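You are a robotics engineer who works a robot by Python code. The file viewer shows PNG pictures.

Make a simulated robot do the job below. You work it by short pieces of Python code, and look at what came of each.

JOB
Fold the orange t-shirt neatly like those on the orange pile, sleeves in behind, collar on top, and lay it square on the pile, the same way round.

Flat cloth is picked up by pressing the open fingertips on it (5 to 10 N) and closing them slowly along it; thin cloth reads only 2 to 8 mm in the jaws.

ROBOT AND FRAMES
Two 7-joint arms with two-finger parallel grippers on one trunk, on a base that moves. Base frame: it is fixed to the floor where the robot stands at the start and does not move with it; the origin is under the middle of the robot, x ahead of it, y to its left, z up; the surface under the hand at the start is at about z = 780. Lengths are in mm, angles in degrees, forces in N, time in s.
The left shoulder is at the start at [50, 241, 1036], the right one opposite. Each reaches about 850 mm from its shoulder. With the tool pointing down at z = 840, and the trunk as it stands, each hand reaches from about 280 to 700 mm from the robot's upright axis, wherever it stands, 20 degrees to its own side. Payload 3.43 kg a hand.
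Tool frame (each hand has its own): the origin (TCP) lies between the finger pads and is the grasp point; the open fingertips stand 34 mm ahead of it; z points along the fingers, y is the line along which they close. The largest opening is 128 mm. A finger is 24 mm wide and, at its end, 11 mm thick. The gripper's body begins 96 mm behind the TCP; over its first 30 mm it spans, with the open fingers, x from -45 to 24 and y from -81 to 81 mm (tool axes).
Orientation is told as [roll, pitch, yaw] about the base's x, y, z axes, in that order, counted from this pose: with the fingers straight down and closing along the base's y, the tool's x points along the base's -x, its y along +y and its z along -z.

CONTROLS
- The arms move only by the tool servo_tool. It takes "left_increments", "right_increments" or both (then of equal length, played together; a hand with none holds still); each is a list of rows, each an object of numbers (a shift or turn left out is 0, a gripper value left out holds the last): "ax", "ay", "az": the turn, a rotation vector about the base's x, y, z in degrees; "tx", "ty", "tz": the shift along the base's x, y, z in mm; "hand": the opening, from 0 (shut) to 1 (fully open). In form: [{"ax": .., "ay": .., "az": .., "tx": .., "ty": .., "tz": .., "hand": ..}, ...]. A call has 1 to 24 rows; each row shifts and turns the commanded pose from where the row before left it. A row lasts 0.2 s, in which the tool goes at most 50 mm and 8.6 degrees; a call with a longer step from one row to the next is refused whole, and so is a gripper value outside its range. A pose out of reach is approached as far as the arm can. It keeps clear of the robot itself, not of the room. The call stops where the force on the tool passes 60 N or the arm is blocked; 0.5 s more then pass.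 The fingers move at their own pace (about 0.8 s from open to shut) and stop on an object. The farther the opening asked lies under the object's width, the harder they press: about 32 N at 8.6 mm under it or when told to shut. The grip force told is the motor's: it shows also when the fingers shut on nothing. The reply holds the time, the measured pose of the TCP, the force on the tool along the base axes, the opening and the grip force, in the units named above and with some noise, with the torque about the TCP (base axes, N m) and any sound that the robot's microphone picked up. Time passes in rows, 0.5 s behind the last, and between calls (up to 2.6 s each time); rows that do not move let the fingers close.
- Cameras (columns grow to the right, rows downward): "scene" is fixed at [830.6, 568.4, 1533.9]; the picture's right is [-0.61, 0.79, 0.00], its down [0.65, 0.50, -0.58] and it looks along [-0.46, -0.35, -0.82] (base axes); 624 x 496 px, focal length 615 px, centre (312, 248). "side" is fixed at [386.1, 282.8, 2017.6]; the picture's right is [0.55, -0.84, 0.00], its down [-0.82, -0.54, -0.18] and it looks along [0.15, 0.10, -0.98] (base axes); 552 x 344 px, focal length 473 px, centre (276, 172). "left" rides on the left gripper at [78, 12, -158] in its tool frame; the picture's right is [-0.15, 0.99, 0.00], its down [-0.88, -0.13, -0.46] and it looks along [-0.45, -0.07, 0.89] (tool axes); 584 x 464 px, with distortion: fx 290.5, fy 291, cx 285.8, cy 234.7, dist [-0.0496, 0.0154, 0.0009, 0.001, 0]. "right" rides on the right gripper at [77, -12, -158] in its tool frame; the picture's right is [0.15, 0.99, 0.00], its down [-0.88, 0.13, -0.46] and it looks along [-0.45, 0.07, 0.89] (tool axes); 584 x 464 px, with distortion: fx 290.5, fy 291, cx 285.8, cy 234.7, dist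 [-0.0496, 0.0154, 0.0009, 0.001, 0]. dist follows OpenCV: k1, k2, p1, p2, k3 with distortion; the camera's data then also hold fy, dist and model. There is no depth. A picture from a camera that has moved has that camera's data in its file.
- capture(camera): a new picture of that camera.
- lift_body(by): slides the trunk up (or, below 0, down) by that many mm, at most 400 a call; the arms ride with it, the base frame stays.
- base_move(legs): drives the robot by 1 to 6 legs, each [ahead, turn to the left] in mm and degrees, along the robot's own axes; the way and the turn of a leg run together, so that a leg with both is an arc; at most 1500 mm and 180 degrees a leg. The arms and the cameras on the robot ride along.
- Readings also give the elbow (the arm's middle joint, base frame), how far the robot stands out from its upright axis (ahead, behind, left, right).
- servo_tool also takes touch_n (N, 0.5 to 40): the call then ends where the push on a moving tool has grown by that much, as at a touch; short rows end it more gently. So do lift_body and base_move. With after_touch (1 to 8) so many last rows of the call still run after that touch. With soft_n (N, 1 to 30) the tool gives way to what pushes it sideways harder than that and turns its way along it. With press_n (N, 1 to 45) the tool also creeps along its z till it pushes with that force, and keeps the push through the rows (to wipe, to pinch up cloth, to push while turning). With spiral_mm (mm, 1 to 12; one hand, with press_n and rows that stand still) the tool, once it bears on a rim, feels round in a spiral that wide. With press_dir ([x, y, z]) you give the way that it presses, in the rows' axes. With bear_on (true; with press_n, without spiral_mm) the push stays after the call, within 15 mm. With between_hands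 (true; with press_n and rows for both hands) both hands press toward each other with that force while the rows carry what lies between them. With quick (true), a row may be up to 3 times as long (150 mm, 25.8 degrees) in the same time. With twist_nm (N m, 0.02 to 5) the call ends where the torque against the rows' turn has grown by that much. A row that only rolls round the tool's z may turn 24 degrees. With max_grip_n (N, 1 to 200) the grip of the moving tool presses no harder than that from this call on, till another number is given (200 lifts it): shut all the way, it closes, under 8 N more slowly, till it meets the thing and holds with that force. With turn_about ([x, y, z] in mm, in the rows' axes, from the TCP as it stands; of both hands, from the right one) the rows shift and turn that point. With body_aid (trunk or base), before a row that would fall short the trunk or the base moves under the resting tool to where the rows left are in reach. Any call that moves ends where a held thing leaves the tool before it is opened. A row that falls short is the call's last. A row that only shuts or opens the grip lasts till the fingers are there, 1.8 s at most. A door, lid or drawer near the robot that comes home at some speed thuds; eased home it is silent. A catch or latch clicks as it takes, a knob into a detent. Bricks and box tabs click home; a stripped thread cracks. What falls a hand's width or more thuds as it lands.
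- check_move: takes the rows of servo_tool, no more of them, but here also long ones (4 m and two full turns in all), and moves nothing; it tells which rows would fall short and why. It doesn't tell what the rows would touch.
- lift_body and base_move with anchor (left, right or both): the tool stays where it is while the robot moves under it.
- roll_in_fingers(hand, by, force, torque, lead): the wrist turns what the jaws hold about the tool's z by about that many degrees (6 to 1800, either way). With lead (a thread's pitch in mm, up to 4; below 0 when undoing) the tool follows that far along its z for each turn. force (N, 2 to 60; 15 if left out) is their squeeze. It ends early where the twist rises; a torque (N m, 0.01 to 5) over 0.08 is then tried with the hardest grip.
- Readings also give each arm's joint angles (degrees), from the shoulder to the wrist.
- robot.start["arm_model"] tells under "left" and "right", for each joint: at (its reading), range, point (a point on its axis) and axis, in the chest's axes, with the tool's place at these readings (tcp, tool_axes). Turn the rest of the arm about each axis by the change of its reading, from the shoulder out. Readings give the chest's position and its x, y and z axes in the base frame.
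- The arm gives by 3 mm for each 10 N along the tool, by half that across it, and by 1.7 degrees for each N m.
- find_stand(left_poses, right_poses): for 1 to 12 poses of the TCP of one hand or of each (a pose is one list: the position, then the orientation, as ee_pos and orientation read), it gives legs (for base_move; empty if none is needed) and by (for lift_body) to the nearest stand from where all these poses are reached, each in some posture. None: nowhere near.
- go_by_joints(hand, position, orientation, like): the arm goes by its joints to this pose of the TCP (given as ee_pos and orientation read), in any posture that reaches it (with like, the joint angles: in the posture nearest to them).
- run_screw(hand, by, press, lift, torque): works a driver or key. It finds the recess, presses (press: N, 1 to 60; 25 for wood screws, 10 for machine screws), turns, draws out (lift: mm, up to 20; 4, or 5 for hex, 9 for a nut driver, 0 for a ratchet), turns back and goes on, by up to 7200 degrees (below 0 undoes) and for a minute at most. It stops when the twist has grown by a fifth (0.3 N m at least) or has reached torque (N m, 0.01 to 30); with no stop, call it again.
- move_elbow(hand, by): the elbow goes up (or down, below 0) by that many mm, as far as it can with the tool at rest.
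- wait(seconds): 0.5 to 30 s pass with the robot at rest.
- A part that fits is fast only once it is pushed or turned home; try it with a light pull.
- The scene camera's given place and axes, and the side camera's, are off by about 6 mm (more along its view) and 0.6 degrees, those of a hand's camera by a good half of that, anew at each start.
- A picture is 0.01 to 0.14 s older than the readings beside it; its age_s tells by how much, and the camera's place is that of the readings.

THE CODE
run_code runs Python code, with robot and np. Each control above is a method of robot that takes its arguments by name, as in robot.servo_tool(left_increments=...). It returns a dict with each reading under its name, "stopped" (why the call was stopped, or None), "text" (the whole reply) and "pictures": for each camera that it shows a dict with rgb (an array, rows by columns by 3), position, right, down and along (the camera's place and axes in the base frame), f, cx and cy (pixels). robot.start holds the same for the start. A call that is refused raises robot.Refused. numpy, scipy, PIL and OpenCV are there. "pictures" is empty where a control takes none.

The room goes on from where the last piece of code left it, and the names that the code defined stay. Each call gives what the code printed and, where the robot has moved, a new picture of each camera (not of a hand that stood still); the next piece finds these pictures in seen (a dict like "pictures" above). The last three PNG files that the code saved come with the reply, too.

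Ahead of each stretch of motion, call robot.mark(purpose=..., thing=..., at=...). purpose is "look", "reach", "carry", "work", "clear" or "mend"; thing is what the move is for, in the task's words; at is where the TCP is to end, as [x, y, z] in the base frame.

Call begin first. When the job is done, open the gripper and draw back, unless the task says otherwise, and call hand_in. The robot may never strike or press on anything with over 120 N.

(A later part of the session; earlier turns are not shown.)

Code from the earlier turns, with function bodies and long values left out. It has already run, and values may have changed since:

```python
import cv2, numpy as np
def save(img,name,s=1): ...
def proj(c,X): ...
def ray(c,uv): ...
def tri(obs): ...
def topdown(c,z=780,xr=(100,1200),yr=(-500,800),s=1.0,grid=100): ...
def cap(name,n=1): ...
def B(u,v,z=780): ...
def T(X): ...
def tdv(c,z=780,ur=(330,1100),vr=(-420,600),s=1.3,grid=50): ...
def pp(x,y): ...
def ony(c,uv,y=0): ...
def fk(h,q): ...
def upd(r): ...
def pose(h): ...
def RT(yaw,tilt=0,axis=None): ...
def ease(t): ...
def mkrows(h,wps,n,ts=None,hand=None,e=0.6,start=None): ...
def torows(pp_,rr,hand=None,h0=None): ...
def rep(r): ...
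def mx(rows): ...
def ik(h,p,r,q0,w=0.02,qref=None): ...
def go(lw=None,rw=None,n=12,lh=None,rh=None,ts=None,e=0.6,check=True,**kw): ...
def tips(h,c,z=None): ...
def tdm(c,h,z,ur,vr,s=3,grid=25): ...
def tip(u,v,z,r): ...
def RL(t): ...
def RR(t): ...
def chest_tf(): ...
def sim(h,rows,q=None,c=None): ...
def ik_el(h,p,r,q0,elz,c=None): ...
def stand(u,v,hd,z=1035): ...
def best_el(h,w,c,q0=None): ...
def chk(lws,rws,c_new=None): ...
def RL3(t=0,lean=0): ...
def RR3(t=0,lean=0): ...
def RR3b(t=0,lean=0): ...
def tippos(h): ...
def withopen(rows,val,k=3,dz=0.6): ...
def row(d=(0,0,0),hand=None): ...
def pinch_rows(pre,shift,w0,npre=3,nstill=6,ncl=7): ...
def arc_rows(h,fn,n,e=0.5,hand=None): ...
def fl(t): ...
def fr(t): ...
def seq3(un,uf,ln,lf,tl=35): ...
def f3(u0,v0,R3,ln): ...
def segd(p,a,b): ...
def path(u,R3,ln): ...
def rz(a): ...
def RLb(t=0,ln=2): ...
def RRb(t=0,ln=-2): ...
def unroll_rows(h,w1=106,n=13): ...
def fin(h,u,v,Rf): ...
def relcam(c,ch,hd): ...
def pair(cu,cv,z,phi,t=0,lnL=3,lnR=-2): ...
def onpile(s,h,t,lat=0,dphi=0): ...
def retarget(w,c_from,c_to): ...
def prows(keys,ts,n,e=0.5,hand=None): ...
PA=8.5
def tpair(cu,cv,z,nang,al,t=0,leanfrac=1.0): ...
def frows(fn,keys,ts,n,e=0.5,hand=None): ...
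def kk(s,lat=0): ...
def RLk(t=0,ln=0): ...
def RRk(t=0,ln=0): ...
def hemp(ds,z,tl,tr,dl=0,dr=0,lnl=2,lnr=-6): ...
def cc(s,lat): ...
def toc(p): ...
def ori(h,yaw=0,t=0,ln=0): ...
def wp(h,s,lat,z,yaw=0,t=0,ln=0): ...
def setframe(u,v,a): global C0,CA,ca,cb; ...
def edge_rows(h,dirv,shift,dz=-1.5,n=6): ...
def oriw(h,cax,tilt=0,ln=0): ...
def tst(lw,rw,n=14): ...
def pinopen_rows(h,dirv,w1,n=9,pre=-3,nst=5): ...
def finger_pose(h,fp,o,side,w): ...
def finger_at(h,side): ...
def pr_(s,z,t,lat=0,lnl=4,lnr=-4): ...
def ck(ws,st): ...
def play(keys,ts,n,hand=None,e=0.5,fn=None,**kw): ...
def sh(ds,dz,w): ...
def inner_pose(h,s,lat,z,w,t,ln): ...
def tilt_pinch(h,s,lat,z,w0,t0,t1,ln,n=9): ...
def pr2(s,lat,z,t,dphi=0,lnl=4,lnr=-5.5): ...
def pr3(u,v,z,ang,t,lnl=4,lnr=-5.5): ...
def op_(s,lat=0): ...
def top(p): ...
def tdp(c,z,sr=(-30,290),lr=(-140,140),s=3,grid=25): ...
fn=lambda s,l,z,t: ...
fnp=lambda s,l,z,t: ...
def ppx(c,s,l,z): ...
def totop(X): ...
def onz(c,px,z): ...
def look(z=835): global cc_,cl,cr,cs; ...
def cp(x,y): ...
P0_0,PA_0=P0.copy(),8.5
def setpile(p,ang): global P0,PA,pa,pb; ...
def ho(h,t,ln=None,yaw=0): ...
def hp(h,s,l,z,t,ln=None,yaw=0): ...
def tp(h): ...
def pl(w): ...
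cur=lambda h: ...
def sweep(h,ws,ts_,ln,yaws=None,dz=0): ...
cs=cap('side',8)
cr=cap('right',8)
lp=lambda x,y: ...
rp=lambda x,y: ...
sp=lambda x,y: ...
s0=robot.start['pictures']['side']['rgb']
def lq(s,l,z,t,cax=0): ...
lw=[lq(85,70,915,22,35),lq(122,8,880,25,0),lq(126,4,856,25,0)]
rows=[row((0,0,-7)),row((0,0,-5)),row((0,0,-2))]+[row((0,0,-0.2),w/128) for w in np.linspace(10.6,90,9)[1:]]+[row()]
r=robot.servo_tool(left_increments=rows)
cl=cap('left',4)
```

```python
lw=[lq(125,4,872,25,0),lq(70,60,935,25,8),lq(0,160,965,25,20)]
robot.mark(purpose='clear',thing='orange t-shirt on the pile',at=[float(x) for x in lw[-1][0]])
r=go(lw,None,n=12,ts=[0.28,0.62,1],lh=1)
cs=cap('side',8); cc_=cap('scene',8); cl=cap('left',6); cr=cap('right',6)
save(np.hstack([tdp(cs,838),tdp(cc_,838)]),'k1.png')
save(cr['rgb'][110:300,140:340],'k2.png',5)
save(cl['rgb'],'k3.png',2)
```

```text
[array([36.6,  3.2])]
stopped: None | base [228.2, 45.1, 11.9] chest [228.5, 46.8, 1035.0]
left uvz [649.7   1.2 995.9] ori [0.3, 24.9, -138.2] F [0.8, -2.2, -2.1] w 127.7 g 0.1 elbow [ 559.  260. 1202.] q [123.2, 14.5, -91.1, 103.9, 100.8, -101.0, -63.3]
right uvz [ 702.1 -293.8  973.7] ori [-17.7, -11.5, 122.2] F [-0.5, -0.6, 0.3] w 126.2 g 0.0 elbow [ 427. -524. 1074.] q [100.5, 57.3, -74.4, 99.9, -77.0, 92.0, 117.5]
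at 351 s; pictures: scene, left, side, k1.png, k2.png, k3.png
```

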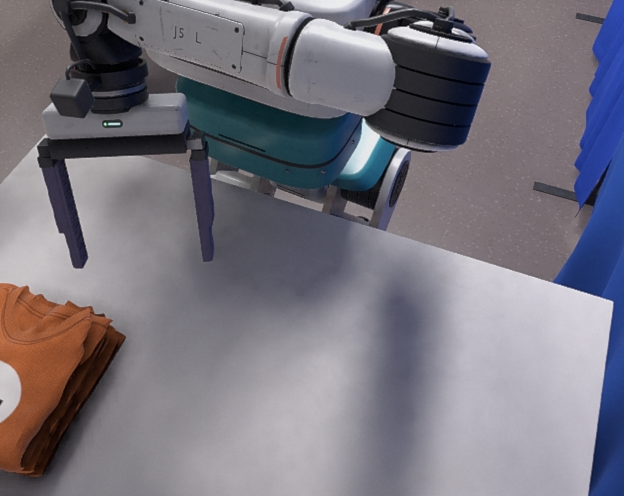

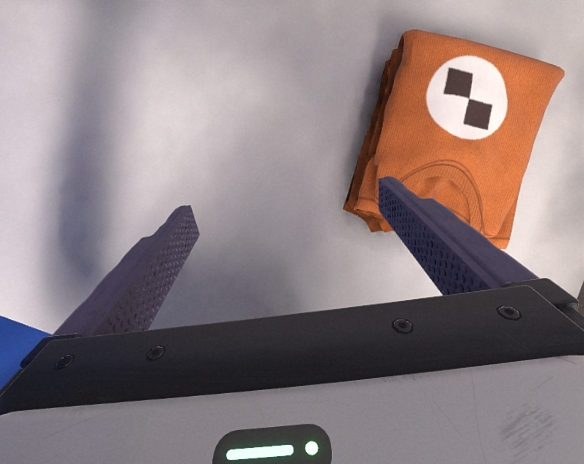

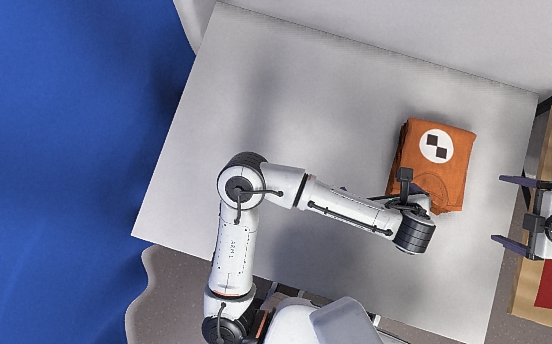

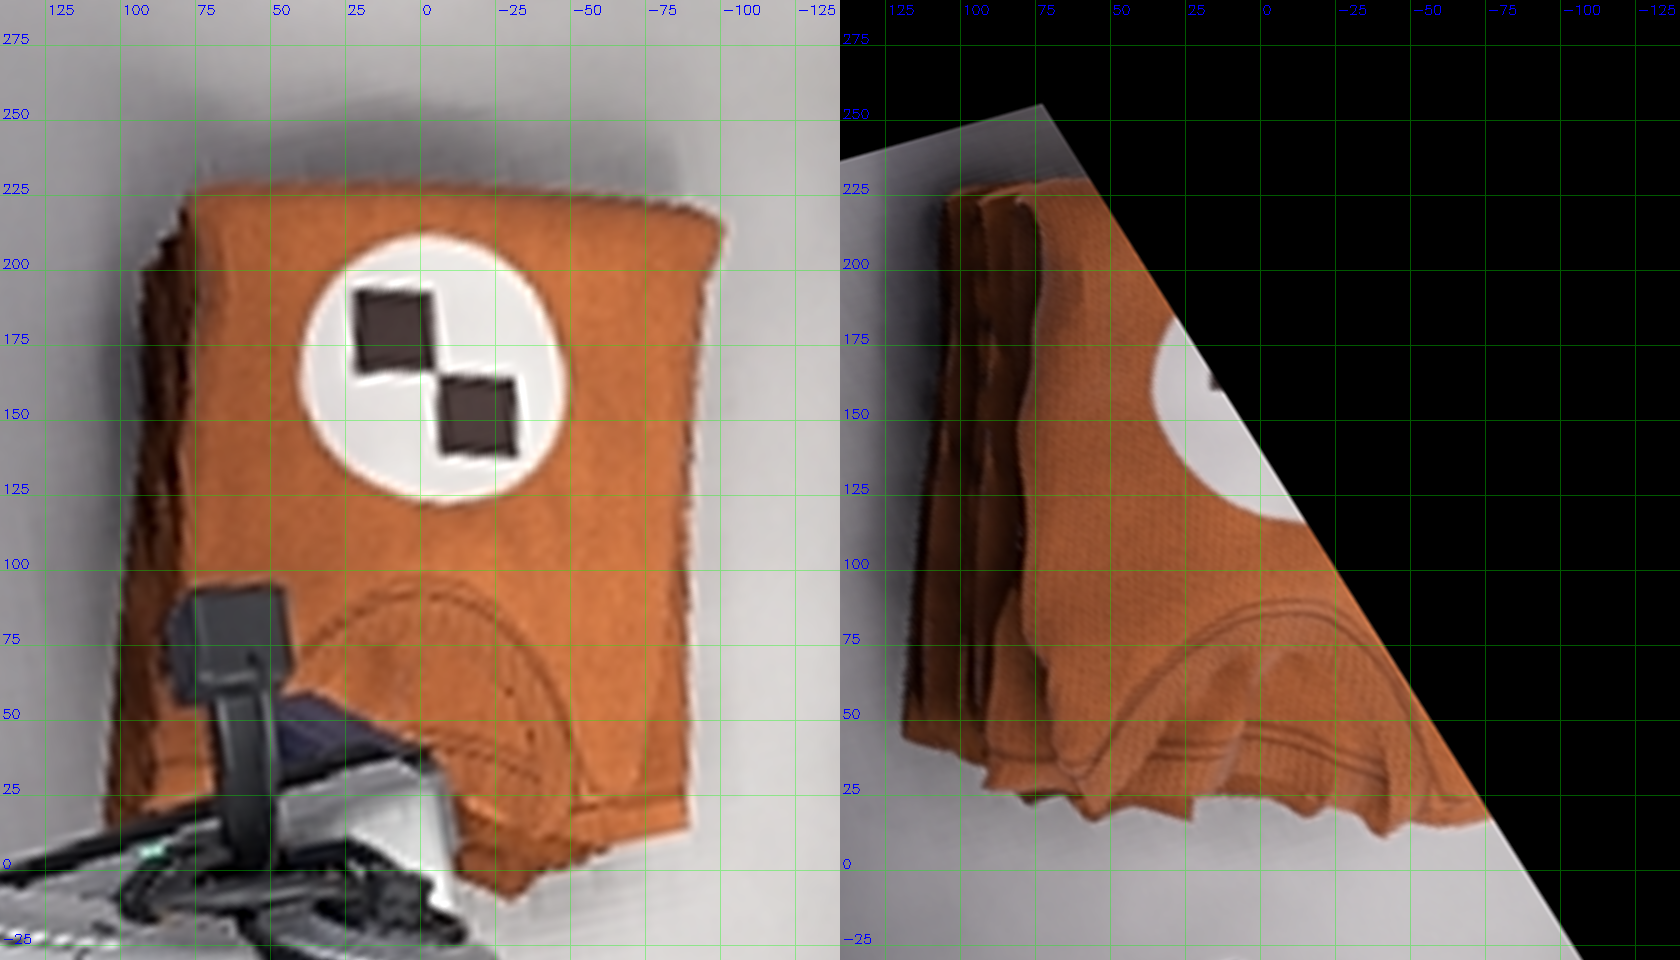

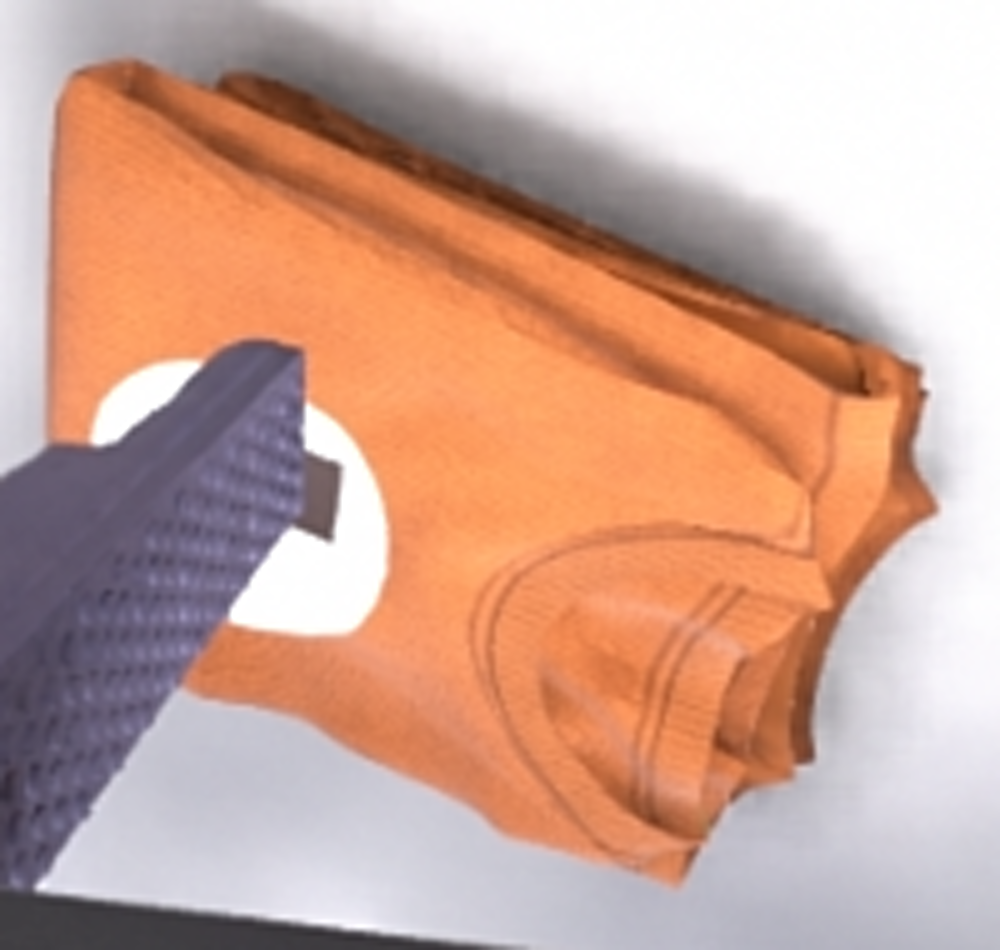

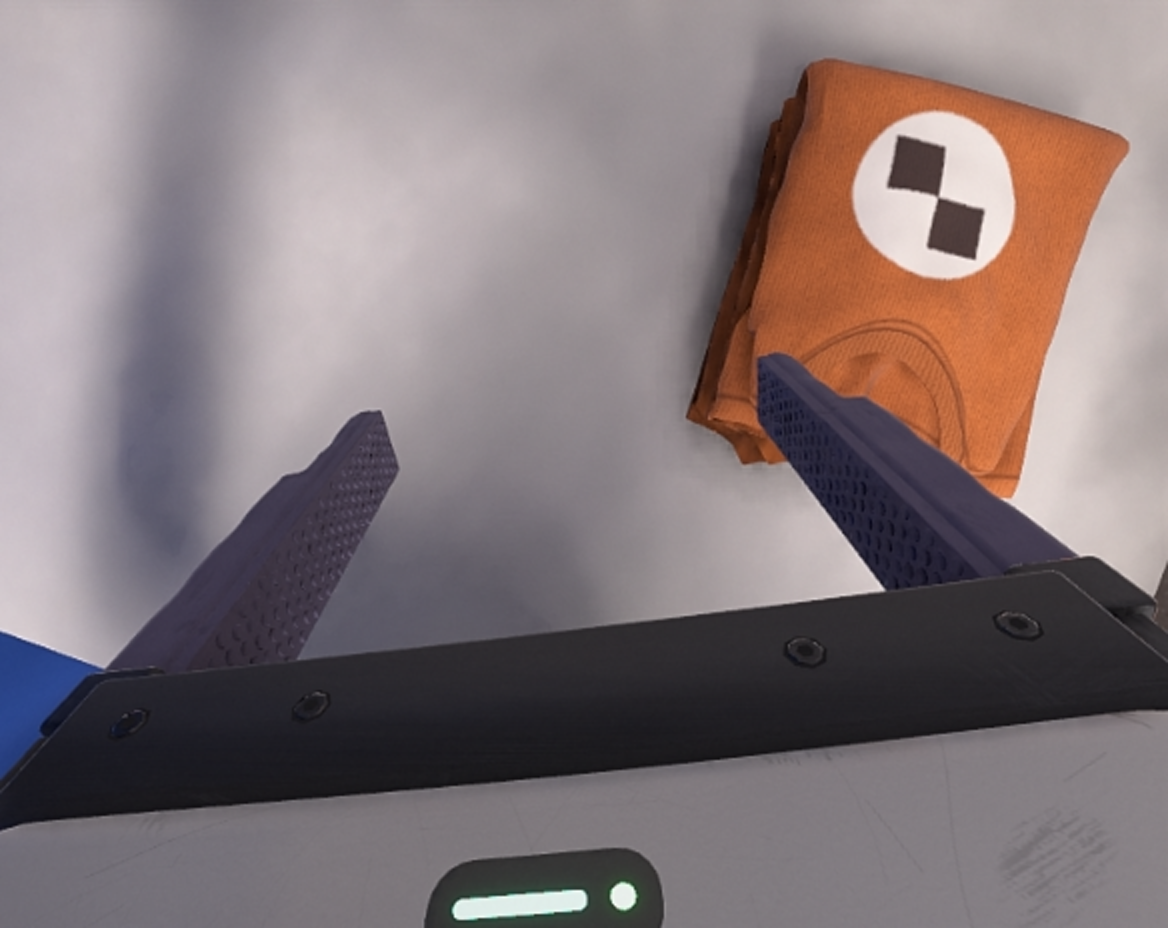

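Request:
hand_in()

```text
Handed in.
```

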